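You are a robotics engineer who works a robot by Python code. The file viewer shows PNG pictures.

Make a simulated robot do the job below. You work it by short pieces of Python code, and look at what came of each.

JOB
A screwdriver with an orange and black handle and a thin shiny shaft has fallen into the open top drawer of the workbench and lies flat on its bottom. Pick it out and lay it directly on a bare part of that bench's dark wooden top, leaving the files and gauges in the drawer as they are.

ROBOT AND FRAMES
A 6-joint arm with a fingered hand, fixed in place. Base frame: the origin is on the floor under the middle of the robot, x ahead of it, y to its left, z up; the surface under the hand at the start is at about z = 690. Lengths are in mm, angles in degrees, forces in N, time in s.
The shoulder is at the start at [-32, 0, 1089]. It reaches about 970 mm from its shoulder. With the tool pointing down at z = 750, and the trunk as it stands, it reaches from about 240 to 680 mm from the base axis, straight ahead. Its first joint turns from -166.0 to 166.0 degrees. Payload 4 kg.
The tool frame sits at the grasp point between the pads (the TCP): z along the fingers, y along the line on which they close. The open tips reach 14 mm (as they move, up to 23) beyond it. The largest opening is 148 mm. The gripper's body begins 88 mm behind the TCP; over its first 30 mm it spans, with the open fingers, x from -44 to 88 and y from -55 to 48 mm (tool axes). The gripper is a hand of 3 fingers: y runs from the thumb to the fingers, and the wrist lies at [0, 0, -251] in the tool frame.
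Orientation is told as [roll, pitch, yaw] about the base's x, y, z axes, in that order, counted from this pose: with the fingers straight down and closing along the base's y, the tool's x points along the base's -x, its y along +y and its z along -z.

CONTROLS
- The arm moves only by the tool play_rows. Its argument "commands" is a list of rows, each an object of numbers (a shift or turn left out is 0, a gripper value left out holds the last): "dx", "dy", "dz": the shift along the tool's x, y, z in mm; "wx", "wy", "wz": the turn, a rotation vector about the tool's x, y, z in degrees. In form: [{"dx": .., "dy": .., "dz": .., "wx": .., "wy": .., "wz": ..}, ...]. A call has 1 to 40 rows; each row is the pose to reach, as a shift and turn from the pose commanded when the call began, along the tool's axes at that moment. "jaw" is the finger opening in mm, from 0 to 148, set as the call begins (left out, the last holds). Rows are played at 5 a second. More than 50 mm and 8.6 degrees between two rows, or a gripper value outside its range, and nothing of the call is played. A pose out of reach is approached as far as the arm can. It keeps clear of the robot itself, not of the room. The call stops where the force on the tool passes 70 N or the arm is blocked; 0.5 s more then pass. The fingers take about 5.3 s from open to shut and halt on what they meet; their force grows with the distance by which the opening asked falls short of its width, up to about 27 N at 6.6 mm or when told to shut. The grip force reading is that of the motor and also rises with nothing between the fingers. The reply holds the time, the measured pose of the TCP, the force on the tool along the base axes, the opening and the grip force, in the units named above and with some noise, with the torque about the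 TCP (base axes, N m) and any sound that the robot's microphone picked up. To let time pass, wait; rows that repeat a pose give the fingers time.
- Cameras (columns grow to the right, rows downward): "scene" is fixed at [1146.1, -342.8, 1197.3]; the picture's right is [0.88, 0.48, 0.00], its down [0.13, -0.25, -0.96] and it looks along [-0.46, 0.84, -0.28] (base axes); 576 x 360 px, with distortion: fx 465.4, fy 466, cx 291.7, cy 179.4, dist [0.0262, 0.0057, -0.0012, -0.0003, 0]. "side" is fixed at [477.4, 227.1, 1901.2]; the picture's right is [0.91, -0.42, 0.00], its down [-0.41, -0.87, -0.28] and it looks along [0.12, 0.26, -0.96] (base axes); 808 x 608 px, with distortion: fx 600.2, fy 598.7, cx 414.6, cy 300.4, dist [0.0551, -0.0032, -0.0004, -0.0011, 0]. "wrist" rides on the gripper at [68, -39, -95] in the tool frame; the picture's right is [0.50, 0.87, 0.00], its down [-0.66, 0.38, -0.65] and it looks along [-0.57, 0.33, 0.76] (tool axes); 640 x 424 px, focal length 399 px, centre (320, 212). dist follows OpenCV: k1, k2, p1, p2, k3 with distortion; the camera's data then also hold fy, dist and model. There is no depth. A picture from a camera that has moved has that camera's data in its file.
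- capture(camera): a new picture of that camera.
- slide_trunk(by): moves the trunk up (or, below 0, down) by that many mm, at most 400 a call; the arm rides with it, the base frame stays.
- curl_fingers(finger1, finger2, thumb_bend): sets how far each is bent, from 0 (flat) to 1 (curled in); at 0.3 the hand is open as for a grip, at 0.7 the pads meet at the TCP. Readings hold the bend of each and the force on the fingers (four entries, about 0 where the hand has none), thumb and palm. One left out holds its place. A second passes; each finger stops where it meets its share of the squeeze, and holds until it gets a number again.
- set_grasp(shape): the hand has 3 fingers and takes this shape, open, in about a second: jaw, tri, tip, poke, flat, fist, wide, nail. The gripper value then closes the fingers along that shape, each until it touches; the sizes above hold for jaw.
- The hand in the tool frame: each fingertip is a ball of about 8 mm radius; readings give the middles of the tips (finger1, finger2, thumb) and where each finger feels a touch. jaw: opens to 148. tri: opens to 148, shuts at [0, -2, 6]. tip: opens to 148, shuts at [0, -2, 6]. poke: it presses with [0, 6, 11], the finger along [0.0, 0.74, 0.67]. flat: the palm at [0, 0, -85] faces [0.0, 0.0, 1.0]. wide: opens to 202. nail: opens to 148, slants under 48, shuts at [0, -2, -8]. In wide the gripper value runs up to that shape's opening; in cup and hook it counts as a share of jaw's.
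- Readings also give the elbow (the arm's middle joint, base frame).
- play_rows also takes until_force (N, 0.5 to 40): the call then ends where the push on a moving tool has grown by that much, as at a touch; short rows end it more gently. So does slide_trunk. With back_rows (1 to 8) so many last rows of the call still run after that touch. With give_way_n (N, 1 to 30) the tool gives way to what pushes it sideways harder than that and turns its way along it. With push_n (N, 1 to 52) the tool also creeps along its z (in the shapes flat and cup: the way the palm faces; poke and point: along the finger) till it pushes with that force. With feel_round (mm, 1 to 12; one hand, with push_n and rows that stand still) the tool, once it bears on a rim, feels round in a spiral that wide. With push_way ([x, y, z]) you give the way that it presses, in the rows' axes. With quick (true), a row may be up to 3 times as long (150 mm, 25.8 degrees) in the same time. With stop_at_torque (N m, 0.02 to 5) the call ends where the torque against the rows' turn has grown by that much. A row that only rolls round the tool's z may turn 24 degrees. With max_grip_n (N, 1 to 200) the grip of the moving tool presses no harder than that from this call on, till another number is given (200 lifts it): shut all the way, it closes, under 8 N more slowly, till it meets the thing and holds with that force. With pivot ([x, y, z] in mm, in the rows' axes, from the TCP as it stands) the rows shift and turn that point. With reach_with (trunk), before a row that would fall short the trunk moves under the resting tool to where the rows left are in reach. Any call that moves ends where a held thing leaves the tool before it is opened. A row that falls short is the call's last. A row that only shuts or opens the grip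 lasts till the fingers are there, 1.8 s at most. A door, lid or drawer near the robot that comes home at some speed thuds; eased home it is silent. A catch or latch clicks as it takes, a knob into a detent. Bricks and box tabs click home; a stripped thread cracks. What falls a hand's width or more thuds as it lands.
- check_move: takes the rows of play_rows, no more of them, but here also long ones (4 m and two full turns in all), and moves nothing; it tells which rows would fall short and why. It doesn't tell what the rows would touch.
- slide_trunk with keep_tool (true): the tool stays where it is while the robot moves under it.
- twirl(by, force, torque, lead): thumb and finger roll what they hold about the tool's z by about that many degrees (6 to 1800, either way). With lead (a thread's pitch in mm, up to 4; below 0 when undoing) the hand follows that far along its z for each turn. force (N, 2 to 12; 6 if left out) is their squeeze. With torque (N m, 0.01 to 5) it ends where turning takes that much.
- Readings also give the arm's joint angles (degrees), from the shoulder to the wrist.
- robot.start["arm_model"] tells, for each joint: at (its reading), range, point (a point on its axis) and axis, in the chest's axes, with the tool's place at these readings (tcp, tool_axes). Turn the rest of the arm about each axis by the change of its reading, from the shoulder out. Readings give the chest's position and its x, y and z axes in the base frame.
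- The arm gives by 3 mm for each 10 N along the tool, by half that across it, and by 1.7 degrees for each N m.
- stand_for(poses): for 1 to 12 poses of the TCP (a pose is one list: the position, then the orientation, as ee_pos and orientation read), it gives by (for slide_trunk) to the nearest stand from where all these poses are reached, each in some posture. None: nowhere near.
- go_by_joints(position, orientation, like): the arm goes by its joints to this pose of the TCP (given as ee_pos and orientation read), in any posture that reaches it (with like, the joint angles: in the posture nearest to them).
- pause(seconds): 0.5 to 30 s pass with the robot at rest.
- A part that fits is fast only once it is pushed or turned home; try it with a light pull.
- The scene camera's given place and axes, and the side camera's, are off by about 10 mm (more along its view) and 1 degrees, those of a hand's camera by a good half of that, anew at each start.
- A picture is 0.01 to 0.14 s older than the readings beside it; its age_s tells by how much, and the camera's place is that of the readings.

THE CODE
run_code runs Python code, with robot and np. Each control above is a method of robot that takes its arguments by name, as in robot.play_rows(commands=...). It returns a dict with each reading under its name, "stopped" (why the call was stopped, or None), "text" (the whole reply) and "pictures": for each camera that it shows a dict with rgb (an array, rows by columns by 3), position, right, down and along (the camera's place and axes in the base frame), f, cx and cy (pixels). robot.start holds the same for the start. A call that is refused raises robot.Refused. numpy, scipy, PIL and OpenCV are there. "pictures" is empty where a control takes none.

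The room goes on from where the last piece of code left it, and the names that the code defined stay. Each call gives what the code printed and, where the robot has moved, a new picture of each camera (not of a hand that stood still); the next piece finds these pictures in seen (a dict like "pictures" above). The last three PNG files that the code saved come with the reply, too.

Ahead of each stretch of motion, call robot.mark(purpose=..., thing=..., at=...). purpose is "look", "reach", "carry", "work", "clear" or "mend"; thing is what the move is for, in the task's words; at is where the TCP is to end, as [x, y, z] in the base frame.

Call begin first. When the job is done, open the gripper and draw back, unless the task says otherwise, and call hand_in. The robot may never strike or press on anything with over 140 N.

Request:
begin()

```text
The code runs in /workdir/runs/start0.
time_s: 0.0
ee_pos: [299.8, 318.4, 1057.5]
orientation: [-0.1, 0.1, 0.1]
wrist_force: [0.1, -0.2, -0.4]
wrist_torque: [-0.01, 0.0, 0.0]
grip_width: 148.0
grasp_force: 0.0
shape: jaw
bend: [0.3, 0.3, 0.3]
finger forces: [0.1, 0.0, 0.1, 0.0, 0.1, 0.0]
fingertips: [[71.1, 41.1, 6.8], [-70.6, 41.1, 5.8], [0.8, -82.5, 5.6]]
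joint angles: [-47.5, 9.1, 0.0, 103.0, -7.7, 61.9, -39.3]
elbow: [87.7, 71.9, 1440.7]
trunk travel left (down, up): [-241.0, 75.0]
chest position: [-62.0, 0.0, 1093.2]
chest axes: [[0.9871, 0.0, -0.1598], [0.0, 1.0, 0.0], [0.1598, 0.0, 0.9871]]
at 0 s; pictures: scene, wrist, side
```

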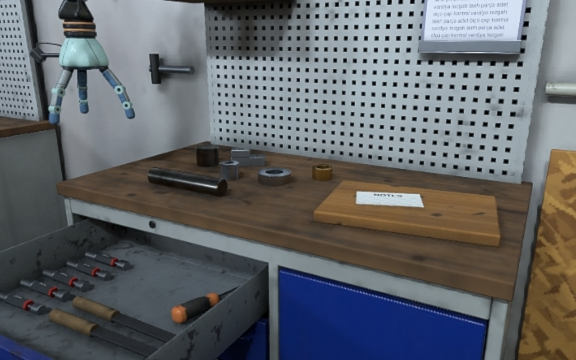

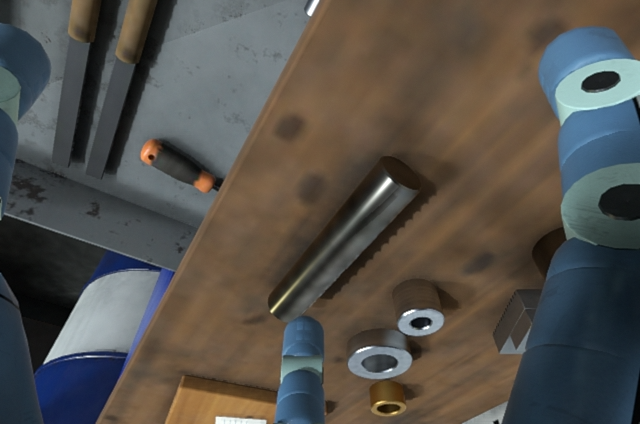

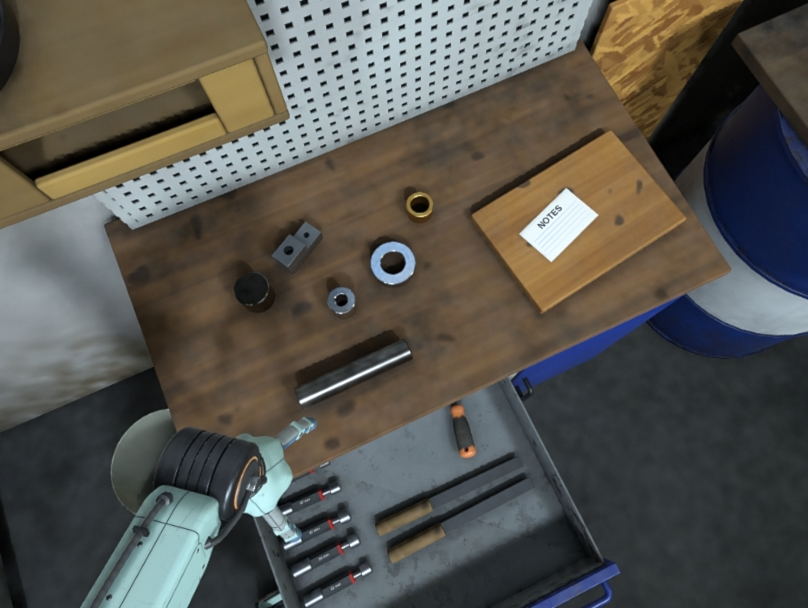

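```python
import pprint
s=robot.start
for k,v in s.items():
    if k!='pictures': print(k, ':', v)
from PIL import Image
for c,p in s['pictures'].items():
    print(c,{k:v for k,v in p.items() if k!='rgb'})
P0=s['pictures']
def crop(p,box,sc,name):
    im=Image.fromarray(p['rgb']).crop(box); im=im.resize((im.width*sc,im.height*sc),Image.BICUBIC); im.save(name)
crop(P0['side'],(380,340,630,608),4,'a.png')
crop(P0['scene'],(0,180,300,360),4,'b.png')
crop(P0['wrist'],(0,0,320,300),3,'c.png')
```

```text
stopped : None
text : time_s: 0.0
ee_pos: [299.8, 318.4, 1057.5]
orientation: [-0.1, 0.1, 0.1]
wrist_force: [0.1, -0.2, -0.4]
wrist_torque: [-0.01, 0.0, 0.0]
grip_width: 148.0
grasp_force: 0.0
shape: jaw
bend: [0.3, 0.3, 0.3]
finger forces: [0.1, 0.0, 0.1, 0.0, 0.1, 0.0]
fingertips: [[71.1, 41.1, 6.8], [-70.6, 41.1, 5.8], [0.8, -82.5, 5.6]]
joint angles: [-47.5, 9.1, 0.0, 103.0, -7.7, 61.9, -39.3]
elbow: [87.7, 71.9, 1440.7]
trunk travel left (down, up): [-241.0, 75.0]
chest position: [-62.0, 0.0, 1093.2]
chest axes: [[0.9871, 0.0, -0.1598], [0.0, 1.0, 0.0], [0.1598, 0.0, 0.9871]]
time_s : 0.0
ee_pos : [299.8, 318.4, 1057.5]
orientation : [-0.1, 0.1, 0.1]
wrist_force : [0.1, -0.2, -0.4]
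wrist_torque : [-0.01, 0.0, 0.0]
grip_width : 148.0
grasp_force : 0.0
shape : jaw
bend : [0.3, 0.3, 0.3]
finger forces : [0.1, 0.0, 0.1, 0.0, 0.1, 0.0]
fingertips : [[71.1, 41.1, 6.8], [-70.6, 41.1, 5.8], [0.8, -82.5, 5.6]]
joint angles : [-47.5, 9.1, 0.0, 103.0, -7.7, 61.9, -39.3]
elbow : [87.7, 71.9, 1440.7]
trunk travel left (down, up) : [-241.0, 75.0]
chest position : [-62.0, 0.0, 1093.2]
chest axes : [[0.9871, 0.0, -0.1598], [0.0, 1.0, 0.0], [0.1598, 0.0, 0.9871]]
arm_model : {'at': [-47.46, 9.07, 0.0, 102.98, -7.68, 61.91, -39.27], 'range': [[-164.0, 164.0], [-84.0, 118.0], [0.0, 0.0], [2.0, 147.0], [-164.0, 164.0], [-115.0, 115.0], [-172.0, 172.0]], 'point': [[30.0, 0.0, -167.5], [30.0, 0.0, 0.0], [42.0, 13.1, 110.9], [95.3, 71.2, 363.7], [174.3, 157.2, 357.4], [321.5, 317.7, 269.2], [332.7, 317.7, 200.1]], 'axis': [[0.0, 0.0, -1.0], [-0.7368, 0.6761, 0.0], [0.0, 0.0, 0.0], [-0.7368, 0.6761, 0.0], [0.6266, 0.6829, -0.3755], [-0.7641, 0.633, -0.1238], [0.1599, 0.0, -0.9871]], 'slides': [False, False, False, False, False, False, False], 'tcp': [361.6, 317.7, 21.7], 'tool_axes': [[-0.9871, 0.0, -0.1599], [0.0, 1.0, 0.0], [0.1599, 0.0, -0.9871]]}
scene {'position': array([1146.1, -342.8, 1197.3]), 'right': array([0.8763, 0.4818, 0.    ]), 'down': array([ 0.1349, -0.2454, -0.96  ]), 'along': array([-0.4625,  0.8412, -0.2801]), 'f': 465.4, 'cx': 291.7, 'cy': 179.4, 'fy': 466.0, 'dist': array([ 0.0262,  0.0057, -0.0012, -0.0003,  0.    ]), 'model': 'radial', 'age_s': 0.037}
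wrist {'position': array([ 230.3,  278.7, 1152.1]), 'right': array([-0.4999,  0.8661, -0.0009]), 'down': array([0.6557, 0.3791, 0.6529]), 'along': array([ 0.5658,  0.3258, -0.7575]), 'f': 399.1, 'cx': 320.0, 'cy': 212.0, 'age_s': 0.043}
side {'position': array([ 477.4,  227.1, 1901.2]), 'right': array([ 0.9059, -0.4236,  0.    ]), 'down': array([-0.4064, -0.8691, -0.282 ]), 'along': array([ 0.1195,  0.2555, -0.9594]), 'f': 600.2, 'cx': 414.6, 'cy': 300.4, 'fy': 598.7, 'dist': array([ 0.0551, -0.0032, -0.0004, -0.0011,  0.    ]), 'model': 'radial', 'age_s': 0.055}
at 0 s; pictures: a.png, b.png, c.png
```

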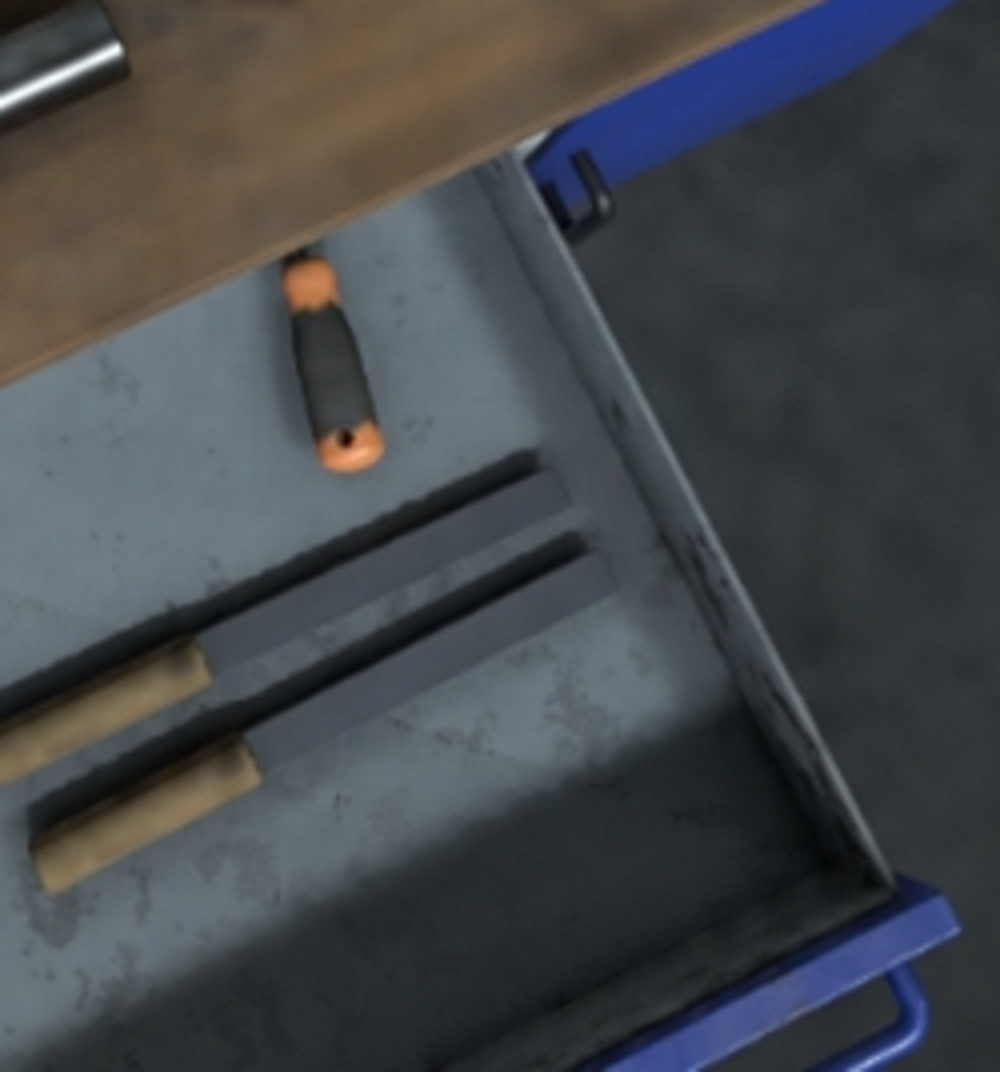

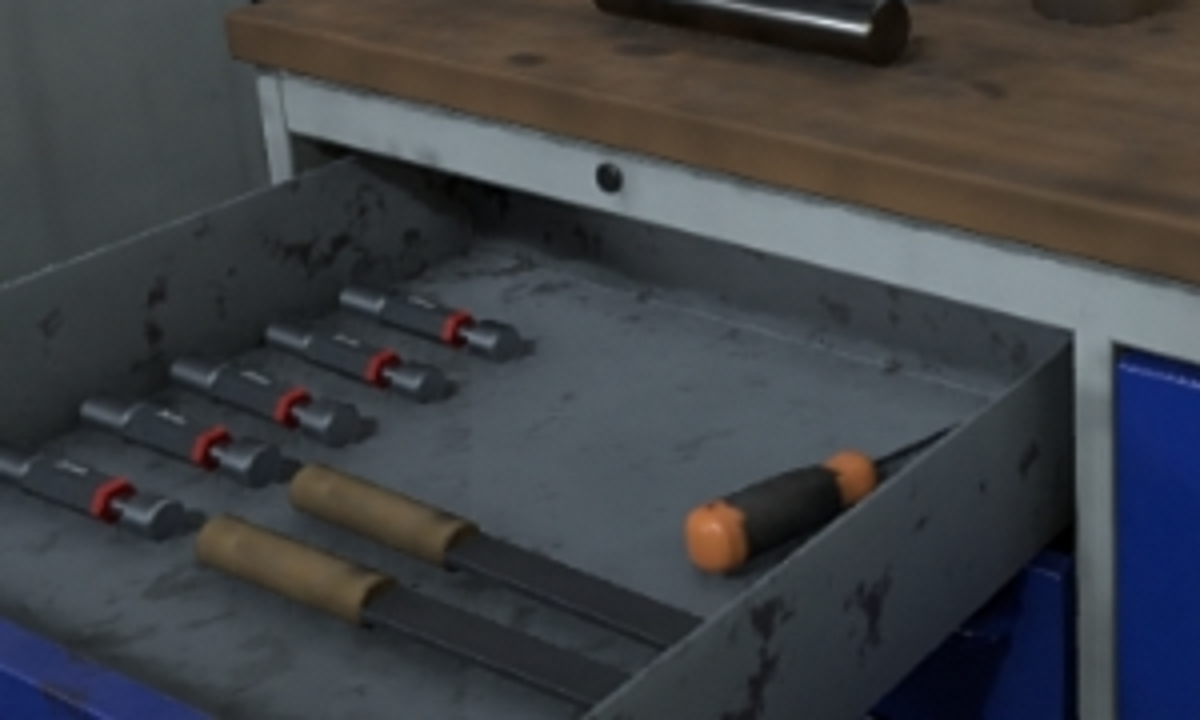

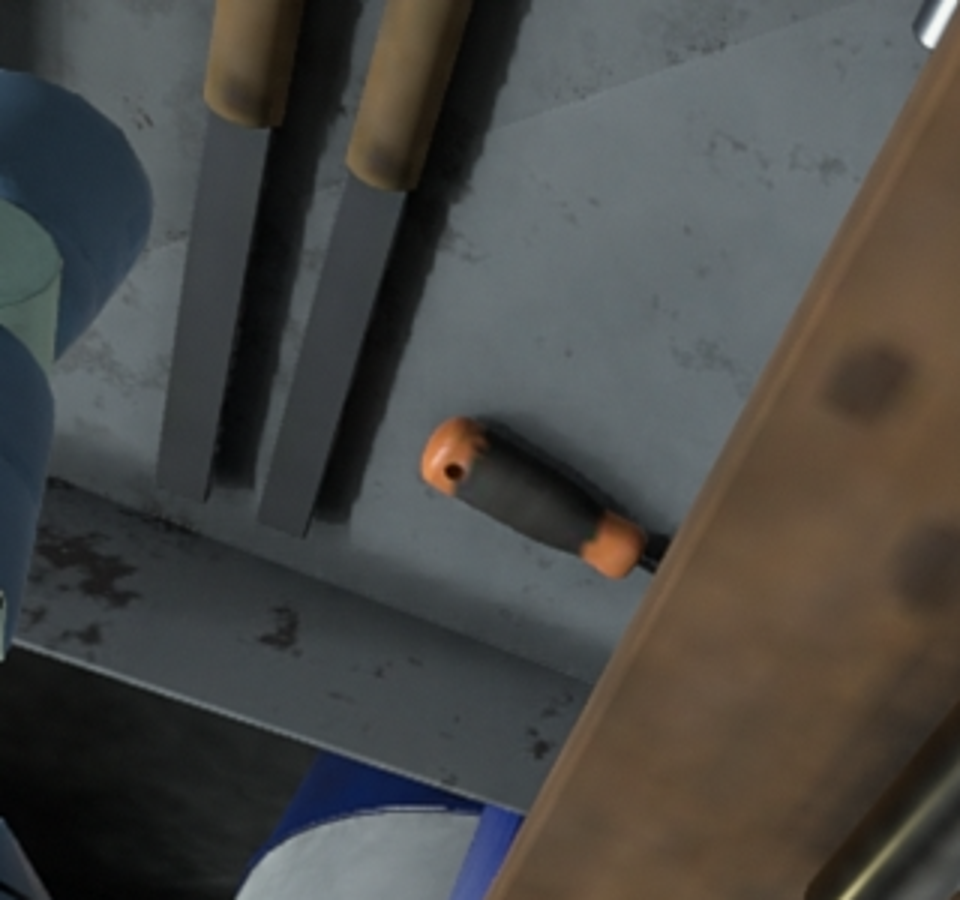

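```python
import cv2
from PIL import ImageDraw
def cropg(p,box,sc,name,step=10,gain=1.0):
    a=np.clip(p['rgb'].astype(float)*gain,0,255).astype(np.uint8)
    im=Image.fromarray(a).crop(box); im=im.resize((im.width*sc,im.height*sc),Image.BICUBIC)
    d=ImageDraw.Draw(im)
    for x in range((box[0]//step+1)*step,box[2],step):
        X=(x-box[0]+0.5)*sc; d.line([(X,0),(X,8)],fill='yellow')
        if x%(2*step)==0: d.text((X-8,10),str(x),fill='yellow')
    for y in range((box[1]//step+1)*step,box[3],step):
        Y=(y-box[1]+0.5)*sc; d.line([(0,Y),(8,Y)],fill='yellow')
        if y%(2*step)==0: d.text((10,Y-5),str(y),fill='yellow')
    im.save(name)
cropg(P0['scene'],(30,60,350,240),4,'a.png',gain=1.4)
cropg(P0['side'],(200,170,500,420),4,'b.png',gain=1.3)
cropg(P0['wrist'],(240,140,580,424),4,'c.png',gain=1.3)
```

```text
at 0 s; pictures: a.png, b.png, c.png
```

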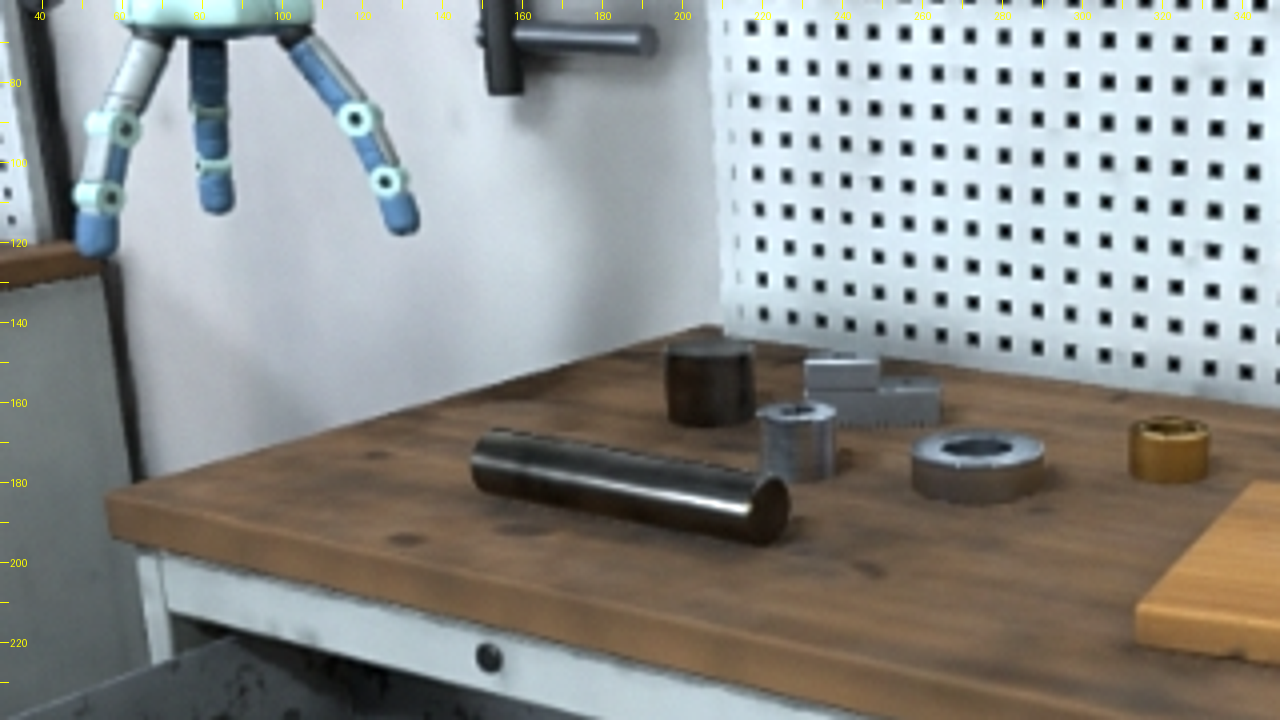

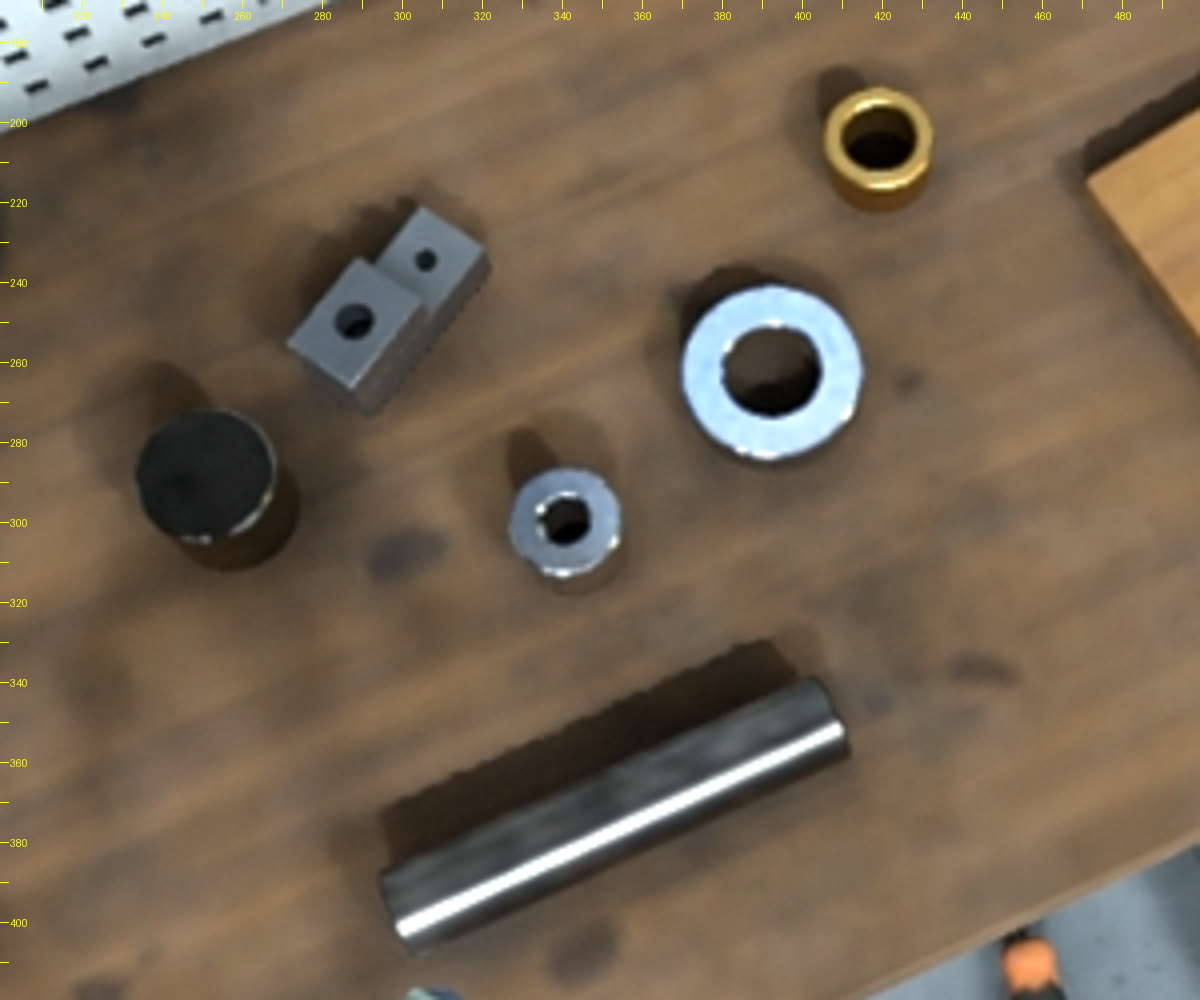

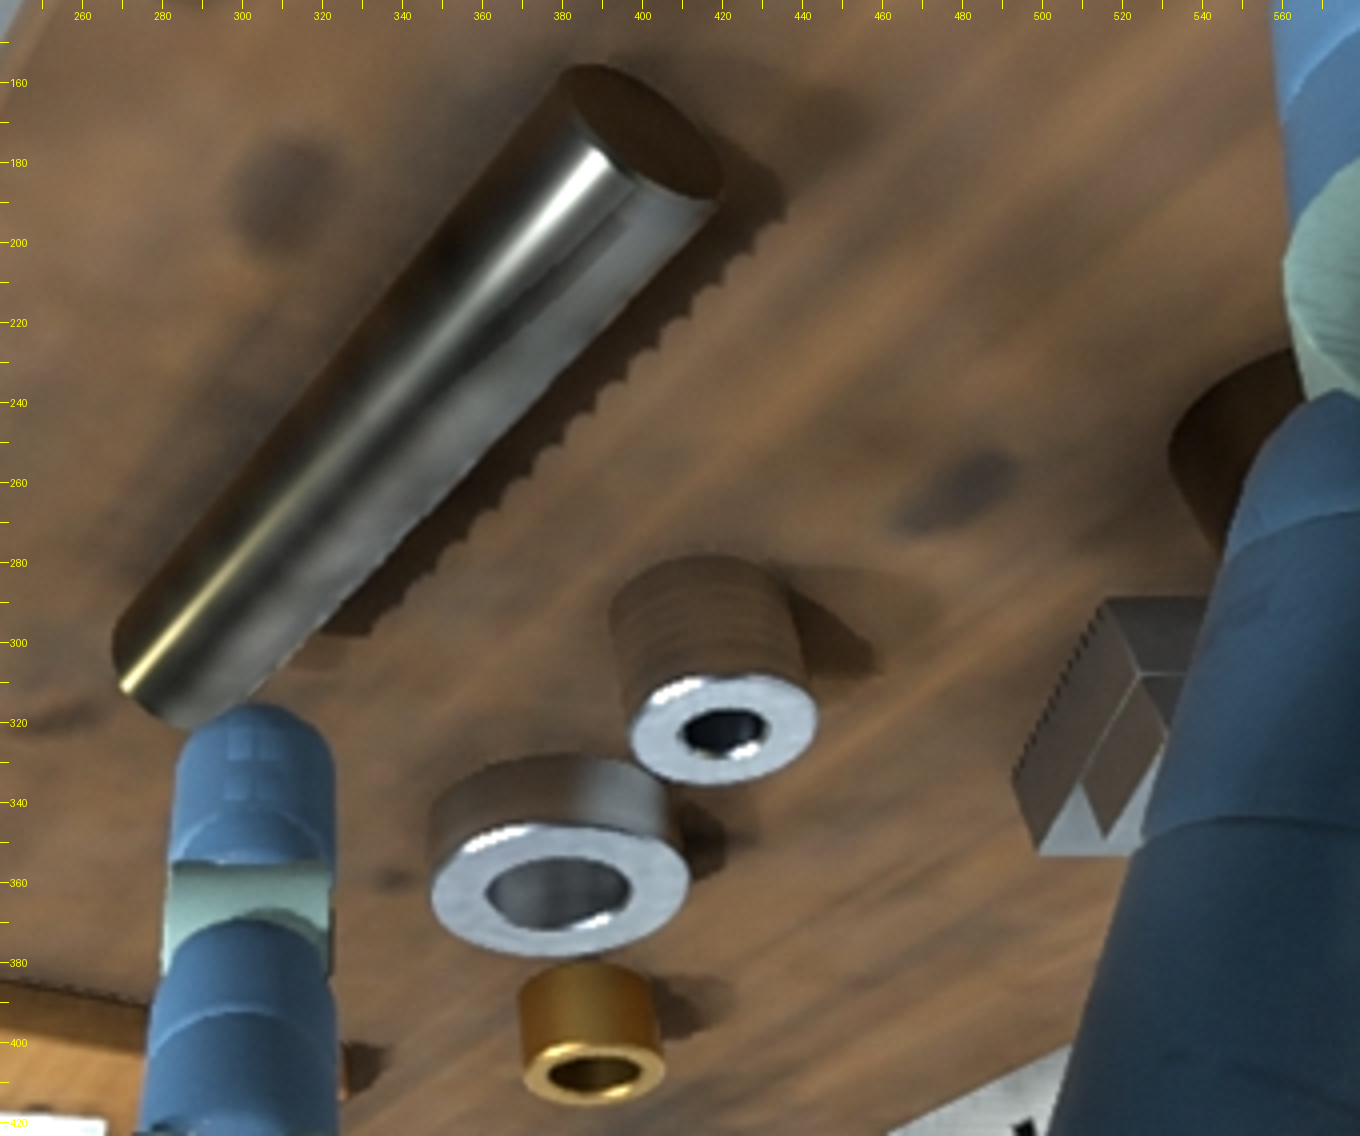

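```python
cropg(P0['scene'],(280,150,576,330),4,'a.png',gain=1.4)
cropg(P0['side'],(450,20,760,330),4,'b.png',gain=1.3)
cropg(P0['side'],(220,390,480,608),5,'c.png',gain=1.3)
```

```text
at 0 s; pictures: a.png, b.png, c.png
```

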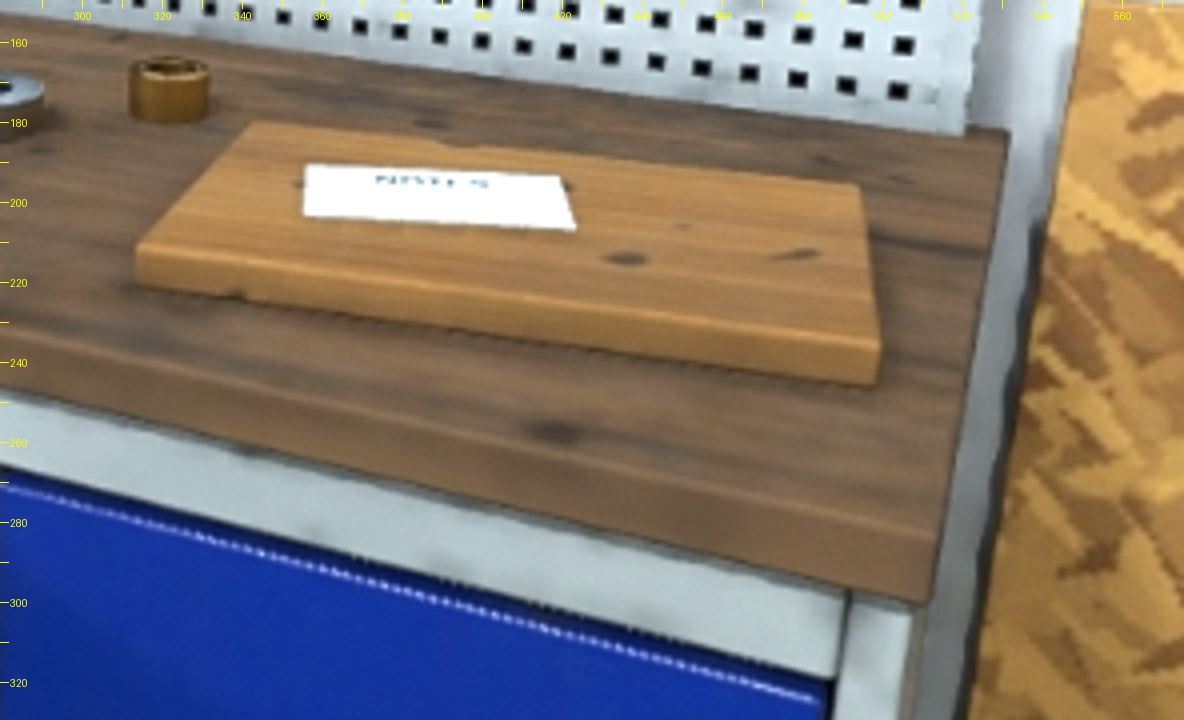

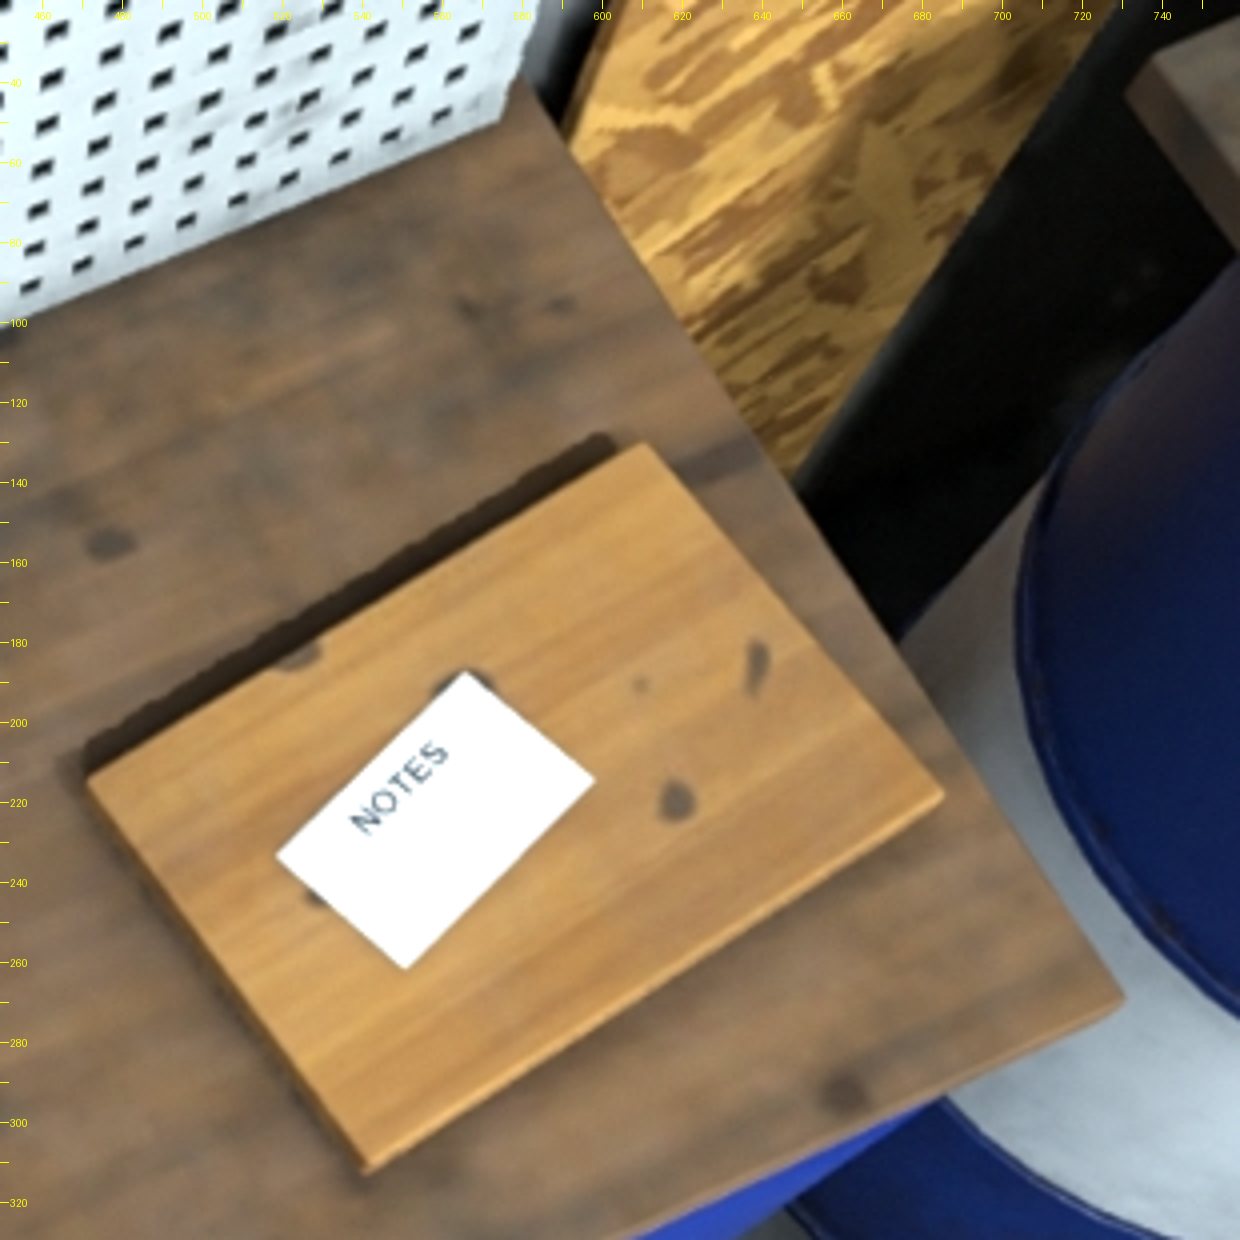

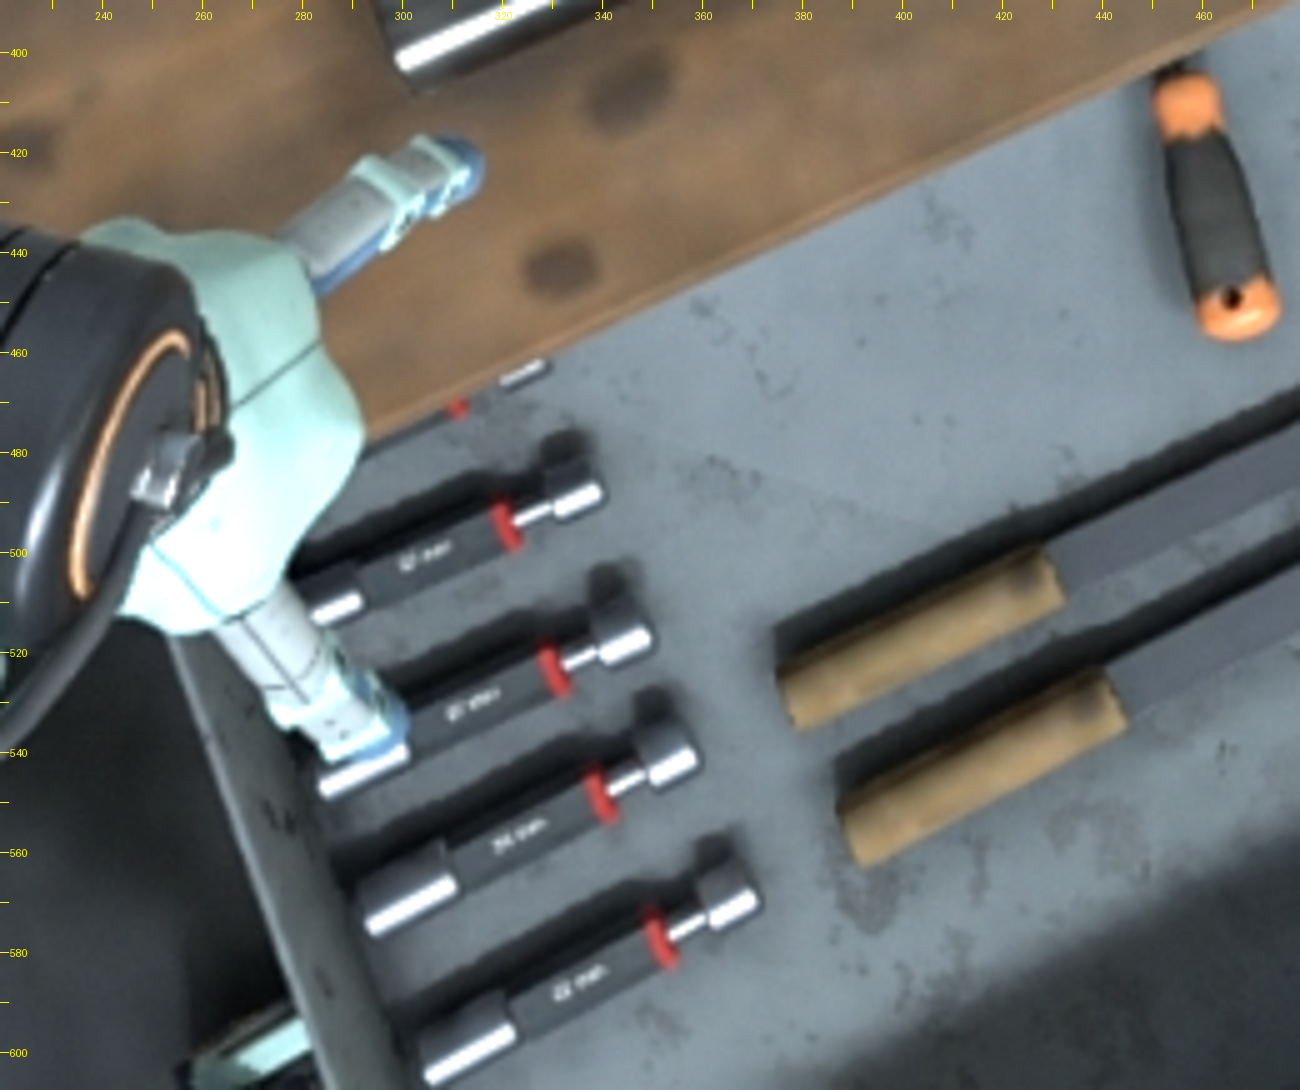

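```python
from scipy.spatial.transform import Rotation as Rot
from scipy.optimize import least_squares
np.set_printoptions(precision=1,suppress=True,linewidth=150)
R0=np.diag([-1.,1,-1])
def Rtool(o): return Rot.from_euler('xyz',o,degrees=True).as_matrix()@R0
def ori(R): return Rot.from_matrix(R@R0.T).as_euler('xyz',degrees=True)
def cam(p,d=None):
    R=np.array([p['right'],p['down'],p['along']],float); u,_,vt=np.linalg.svd(R); R=u@vt
    t=np.array(p['position'],float)
    if d is not None:
        t=t+R.T@d[:3]; R=Rot.from_rotvec(d[3:6],degrees=True).as_matrix()@R
    K=np.array([[p['f'],0,p['cx']],[0,p.get('fy',p['f']),p['cy']],[0,0,1.]])
    return dict(R=R,t=t,K=K,D=np.array(p.get('dist',np.zeros(5)),float))
def proj(c,X):
    X=np.atleast_2d(np.array(X,float)); q=(X-c['t'])@c['R'].T
    x=q[:,0]/q[:,2]; y=q[:,1]/q[:,2]; r2=x*x+y*y; k1,k2,p1,p2,k3=c['D']
    f=1+k1*r2+k2*r2**2+k3*r2**3
    xd=x*f+2*p1*x*y+p2*(r2+2*x*x); yd=y*f+p1*(r2+2*y*y)+2*p2*x*y
    return np.c_[c['K'][0,0]*xd+c['K'][0,2],c['K'][1,1]*yd+c['K'][1,2]]
def ray(c,uv):
    n=cv2.undistortPoints(np.array([[uv]],float),c['K'],c['D'])[0,0]
    d=c['R'].T@np.array([n[0],n[1],1]); return d/np.linalg.norm(d)
def onplane(c,uv,v,ax=2):
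    d=ray(c,uv); return c['t']+d*(v-c['t'][ax])/d[ax]
def tri(obs):
    A=np.zeros((3,3));b=np.zeros(3)
    for c,uv in obs:
        d=ray(c,uv);M=np.eye(3)-np.outer(d,d);A+=M;b+=M@c['t']
    return np.linalg.solve(A,b)
views={'sc':('scene',P0['scene']),'si':('side',P0['side']),'w0':('wrist',P0['wrist'])}
pts={
'sring':dict(sc=(228.75,162.25),si=(340.75,299.75),w0=(420.5,322)),
'bring':dict(sc=(274,171.5),si=(392.5,262.25),w0=(379.25,362.25)),
'brass':dict(sc=(321.75,166.5),si=(419.25,204),w0=(388,407.5)),
'kA':dict(sc=(130.75,194.5),si=(331.7,443.1),w0=(288.8,126.8)),
'kB':dict(sc=(160,191.75),si=(345.75,407.5),w0=(310.75,188.25)),
'kC':dict(sc=(246.75,201.75),si=(445.5,336.75),w0=(253.25,319.5)),
'kS':dict(sc=(289.5,187),si=(426.5,265),w0=(338.75,359.25)),
'kE':dict(si=(300.75,308),w0=(478.75,262.5)),
'kD':dict(sc=(417.75,257.5),si=(660,292.75)),
'nTL':dict(sc=(356,190.75),si=(518.25,233.5)),
'nTR':dict(sc=(419.75,193.5),si=(566,187)),
'nBR':dict(sc=(423.75,207.25),si=(598.5,214.25)),
'nBL':dict(sc=(355.25,203.25),si=(550.75,262)),
'bk':dict(sc=(436,214.25),si=(618.5,220)),
'corner':dict(sc=(513.75,283.25),si=(731,268.5)),
'peg':dict(sc=(520.5,183),si=(574.25,49.75)),
'pegh':dict(sc=(504,172.25),si=(559.75,48.25)),
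'hole':dict(si=(465.9,449.1),w0=(150.8,156.5),sc=(179.3,305.8)),
'f1a':dict(si=(517.75,455.75),w0=(101.2,178.2)),
'f1b':dict(si=(522.75,465.75),w0=(85.5,172.8)),
'f2a':dict(si=(529.5,476.5),w0=(67.8,166.8)),
'f2b':dict(si=(534.5,487),w0=(51.8,161.8)),
'r2':dict(sc=(94.7,271.5),si=(320.7,494.7)),
'r3':dict(sc=(72.5,281.5),si=(330.3,523.7)),
'r4':dict(sc=(52,291.3),si=(339.5,548.7)),
'r5':dict(sc=(27.3,304.3),si=(351.3,577.5)),
'neck':dict(sc=(212,299),si=(457,410.7),w0=(204,181.5)),
}
Rs=Rtool(s['orientation']);ps=np.array(s['ee_pos'])
ft=[ps+Rs@np.array(f) for f in s['fingertips']]
known=[('sc',ft[2],(53.75,119.0)),('sc',ft[0],(83.75,108.75)),('sc',ft[1],(129.75,113.75)),('si',ft[1],(310.5,423.1)),('si',ft[2],(295.1,534.5))]
cn=['scene','side','wrist']
def BA(pts,known,extra=None):
    names=list(pts)
    X0=np.array([tri([(cam(views[v][1]),uv) for v,uv in pts[n].items()]) for n in names])
    def res(x):
        d={c:x[6*i:6*i+6] for i,c in enumerate(cn)}
        C={v:cam(p,d[c]) for v,(c,p) in views.items()}
        X=x[18:].reshape(-1,3); r=[]
        for n,Xi in zip(names,X):
            for v,uv in pts[n].items(): r+=list((proj(C[v],Xi)[0]-uv)/0.8)
        for v,Xi,uv in known: r+=list((proj(C[v],Xi)[0]-uv)/0.8)
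        for c in cn:
            k=0.55 if c=='wrist' else 1
            r+=list(d[c]/(k*np.array([6,6,12,.6,.6,.6])))
        zz=np.array([X[names.index(n),2] for n in ['kA','kB','kC','kS','kE','kD','peg']]); r+=list((zz-zz.mean())/0.7)
        if extra: r+=extra(dict(zip(names,X)))
        return np.array(r)
    o=least_squares(res,np.r_[np.zeros(18),X0.ravel()],loss='soft_l1')
    d={c:o.x[6*i:6*i+6] for i,c in enumerate(cn)}
    C={v:cam(p,d[c]) for v,(c,p) in views.items()}
    X=dict(zip(names,o.x[18:].reshape(-1,3)))
    for c in cn: print(c,np.round(d[c],2).tolist())
    for n,x0 in zip(names,X0): print(n,X[n],'raw',x0,{v:np.round(proj(C[v],X[n])[0]-uv,1).tolist() for v,uv in pts[n].items()})
    for v,Xi,uv in known: print(v,proj(C[v],Xi)[0]-uv)
    return d,C,X
dC,C,X=BA(pts,known)
print(proj(C['w0'],ft),proj(cam(P0['wrist']),ft))
```

```text
scene [-3.12, -3.97, 1.01, 0.3, -0.23, 0.03]
side [-4.64, 1.68, 0.31, -0.32, 0.26, -0.06]
wrist [8.61, -0.14, 1.23, 0.21, -0.16, 0.18]
sring [479.5 552.4 916.5] raw [484.6 543.2 918.8] {'sc': [-0.2, -0.2], 'si': [-0.1, -0.4], 'w0': [-0.2, -0.1]}
bring [590.  582.6 900.5] raw [594.6 573.  902.9] {'sc': [-0.2, -0.1], 'si': [0.0, -0.2], 'w0': [-0.1, -0.1]}
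brass [679.8 662.1 905.5] raw [683.7 651.7 908.1] {'sc': [0.1, 0.1], 'si': [0.0, 0.2], 'w0': [0.1, 0.1]}
kA [369.5 341.8 876.9] raw [374.3 333.8 879.8] {'sc': [0.3, -0.0], 'si': [0.2, 0.0], 'w0': [0.0, -0.2]}
kB [412.9 385.6 876.9] raw [417.7 377.2 880.2] {'sc': [0.4, 0.3], 'si': [-0.0, 0.2], 'w0': [0.0, -0.0]}
kC [618.7 423.4 876.9] raw [623.3 414.8 879.3] {'sc': [0.2, 0.1], 'si': [0.2, 0.7], 'w0': [0.4, 0.1]}
kS [645.9 559.5 876.7] raw [650.3 549.9 878.9] {'sc': [0.1, -0.2], 'si': [-0.1, 0.1], 'w0': [-0.1, 0.1]}
kE [409.8 580.7 876.8] raw [416.  573.9 873.9] {'si': [0.0, -0.0], 'w0': [0.0, -0.0]}
kD [997.9 336.  876.6] raw [1001.2  327.4  880.8] {'sc': [-0.0, -0.4], 'si': [0.2, 0.1]}
nTL [817.1 536.4 900.3] raw [821.  526.4 905.3] {'sc': [-0.1, 0.0], 'si': [0.0, -0.1]}
nTR [938.7 580.6 900.8] raw [941.4 570.1 905.9] {'sc': [-0.1, 0.1], 'si': [0.1, -0.1]}
nBR [965. 508. 899.] raw [967.7 498.2 903.8] {'sc': [0.3, -0.1], 'si': [-0.2, 0.2]}
nBL [843.6 463.8 899.7] raw [847.6 454.4 904.4] {'sc': [-0.1, 0.0], 'si': [0.0, -0.0]}
bk [992.5 483.4 897.9] raw [995.1 473.7 902.7] {'sc': [0.0, -0.0], 'si': [-0.0, 0.0]}
corner [1134.8  322.5  874.8] raw [1136.7  313.6  880.1] {'sc': [-0.0, 0.0], 'si': [0.0, -0.0]}
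peg [1111.   848.2  876.8] raw [1110.7  834.3  883. ] {'sc': [-0.1, 0.1], 'si': [0.1, -0.1]}
pegh [1073.3  850.5  898.1] raw [1073.4  836.7  903.9] {'sc': [0.2, -0.1], 'si': [-0.1, 0.1]}
hole [580.8 240.9 717.3] raw [585.3 232.8 720.7] {'si': [-0.0, -0.0], 'w0': [0.2, 0.4], 'sc': [-0.7, 0.3]}
f1a [667.8 187.7 697.4] raw [675.9 177.1 690.9] {'si': [0.0, 0.0], 'w0': [0.0, 0.0]}
f1b [667.5 167.5 699. ] raw [675.5 156.7 692.7] {'si': [-0.0, -0.0], 'w0': [-0.0, -0.0]}
f2a [669.9 144.7 698.2] raw [677.9 133.6 691.9] {'si': [-0.0, -0.0], 'w0': [-0.0, -0.0]}
f2b [669.5 125.2 700.6] raw [677.2 113.7 694.7] {'si': [-0.1, -0.7], 'w0': [-0.3, -0.2]}
r2 [296.1 282.9 699.2] raw [304.6 274.  707. ] {'sc': [0.1, -0.0], 'si': [-0.0, 0.1]}
r3 [293.3 228.1 700. ] raw [301.8 219.8 707.6] {'sc': [-0.0, 0.0], 'si': [0.0, -0.0]}
r4 [292.2 181.2 700.1] raw [300.8 173.2 707.5] {'sc': [0.0, -0.0], 'si': [-0.0, 0.0]}
r5 [293.  127.8 699. ] raw [301.6 120.3 706.2] {'sc': [0.0, 0.0], 'si': [-0.0, 0.0]}
neck [599.8 314.5 698.6] raw [604.1 305.9 702.2] {'sc': [-0.7, 0.2], 'si': [0.1, -0.2], 'w0': [0.1, 0.2]}
sc [ 0.2 -0.3]
sc [0.1 0.4]
sc [-0.1 -0.1]
si [-0.2  0.4]
si [-0.2 -0.2]
[[565.3  66.7]
 [299.9 336.2]
 [ -2.5  63.5]] [[596.7  68.6]
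 [320.4 336.7]
 [ 37.3  67.8]]
at 0 s; pictures: none, as the robot has not moved
```

```python
known.append(('w0',ft[1],(303,335.3)))
import io,contextlib
with contextlib.redirect_stdout(io.StringIO()): dC,C,X=BA(pts,known)
print(dC, X['hole'],X['neck'],X['kA'])
def ortho(c,rgb,z,xr,yr,sc,name,step=50,gain=1.3):
    xs=np.arange(xr[0],xr[1],1/sc); ys=np.arange(yr[1],yr[0],-1/sc)
    G=np.stack(np.meshgrid(xs,ys),-1).reshape(-1,2); G=np.c_[G,np.full(len(G),z)]
    uv=proj(c,G).reshape(len(ys),len(xs),2).astype(np.float32)
    a=cv2.remap(rgb,uv[...,0],uv[...,1],cv2.INTER_CUBIC)
    im=Image.fromarray(np.clip(a*float(gain),0,255).astype(np.uint8)); d=ImageDraw.Draw(im,'RGBA')
    for x in range(int(np.ceil(xr[0]/step))*step,xr[1],step):
        d.line([((x-xr[0])*sc,0),((x-xr[0])*sc,im.height)],fill=(255,255,0,60)); d.text(((x-xr[0])*sc+2,2),str(x),fill='yellow')
    for y in range(int(np.ceil(yr[0]/step))*step,yr[1],step):
        d.line([(0,(yr[1]-y)*sc),(im.width,(yr[1]-y)*sc)],fill=(255,255,0,60)); d.text((2,(yr[1]-y)*sc+2),str(y),fill='yellow')
    if name: im.save(name)
    return im
ortho(C['si'],P0['side']['rgb'],877,(50,1200),(250,900),1,'a.png')
ortho(C['si'],P0['side']['rgb'],700,(450,800),(-100,400),2.2,'b.png')
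cropg(P0['scene'],(20,0,160,130),8,'c.png',gain=1.6)
for uv in [(56.5,182.5),(513.75,283.25),(280,233)]: print('edge sc',onplane(C['sc'],uv,877))
for uv in [(380,436),(478,390),(294,477.5),(584,340)]: print('edge si',onplane(C['si'],uv,877),onplane(C['si'],uv,847))
for uv in [(319,3),(163,299)]: print('edge w',onplane(C['w0'],uv,877),onplane(C['w0'],uv,847))
```

```text
{'scene': array([-3.7, -4.1,  0.9,  0.3, -0.3,  0. ]), 'side': array([-5.8,  1.6,  1. , -0.3,  0.2, -0.1]), 'wrist': array([ 7.1,  0.3,  1. ,  0.2, -0.2,  0.1])} [581.  240.1 717.8] [600.1 313.7 699. ] [370.1 340.9 877.3]
edge sc [148.5 321.8 877. ]
edge sc [1134.7  317.7  877. ]
edge sc [761.8 313.4 877. ]
edge si [446.5 317.9 877. ] [445.8 320.5 847. ]
edge si [628.5 316.9 877. ] [633.1 319.4 847. ]
edge si [293.6 317.6 877. ] [288.4 320.2 847. ]
edge si [834.3 316.7 877. ] [844.9 319.3 847. ]
edge w [283.9 317.5 877. ] [290. 321. 847.]
edge w [633.8 318.1 877. ] [678.2 321.7 847. ]
at 0 s; pictures: a.png, b.png, c.png
```

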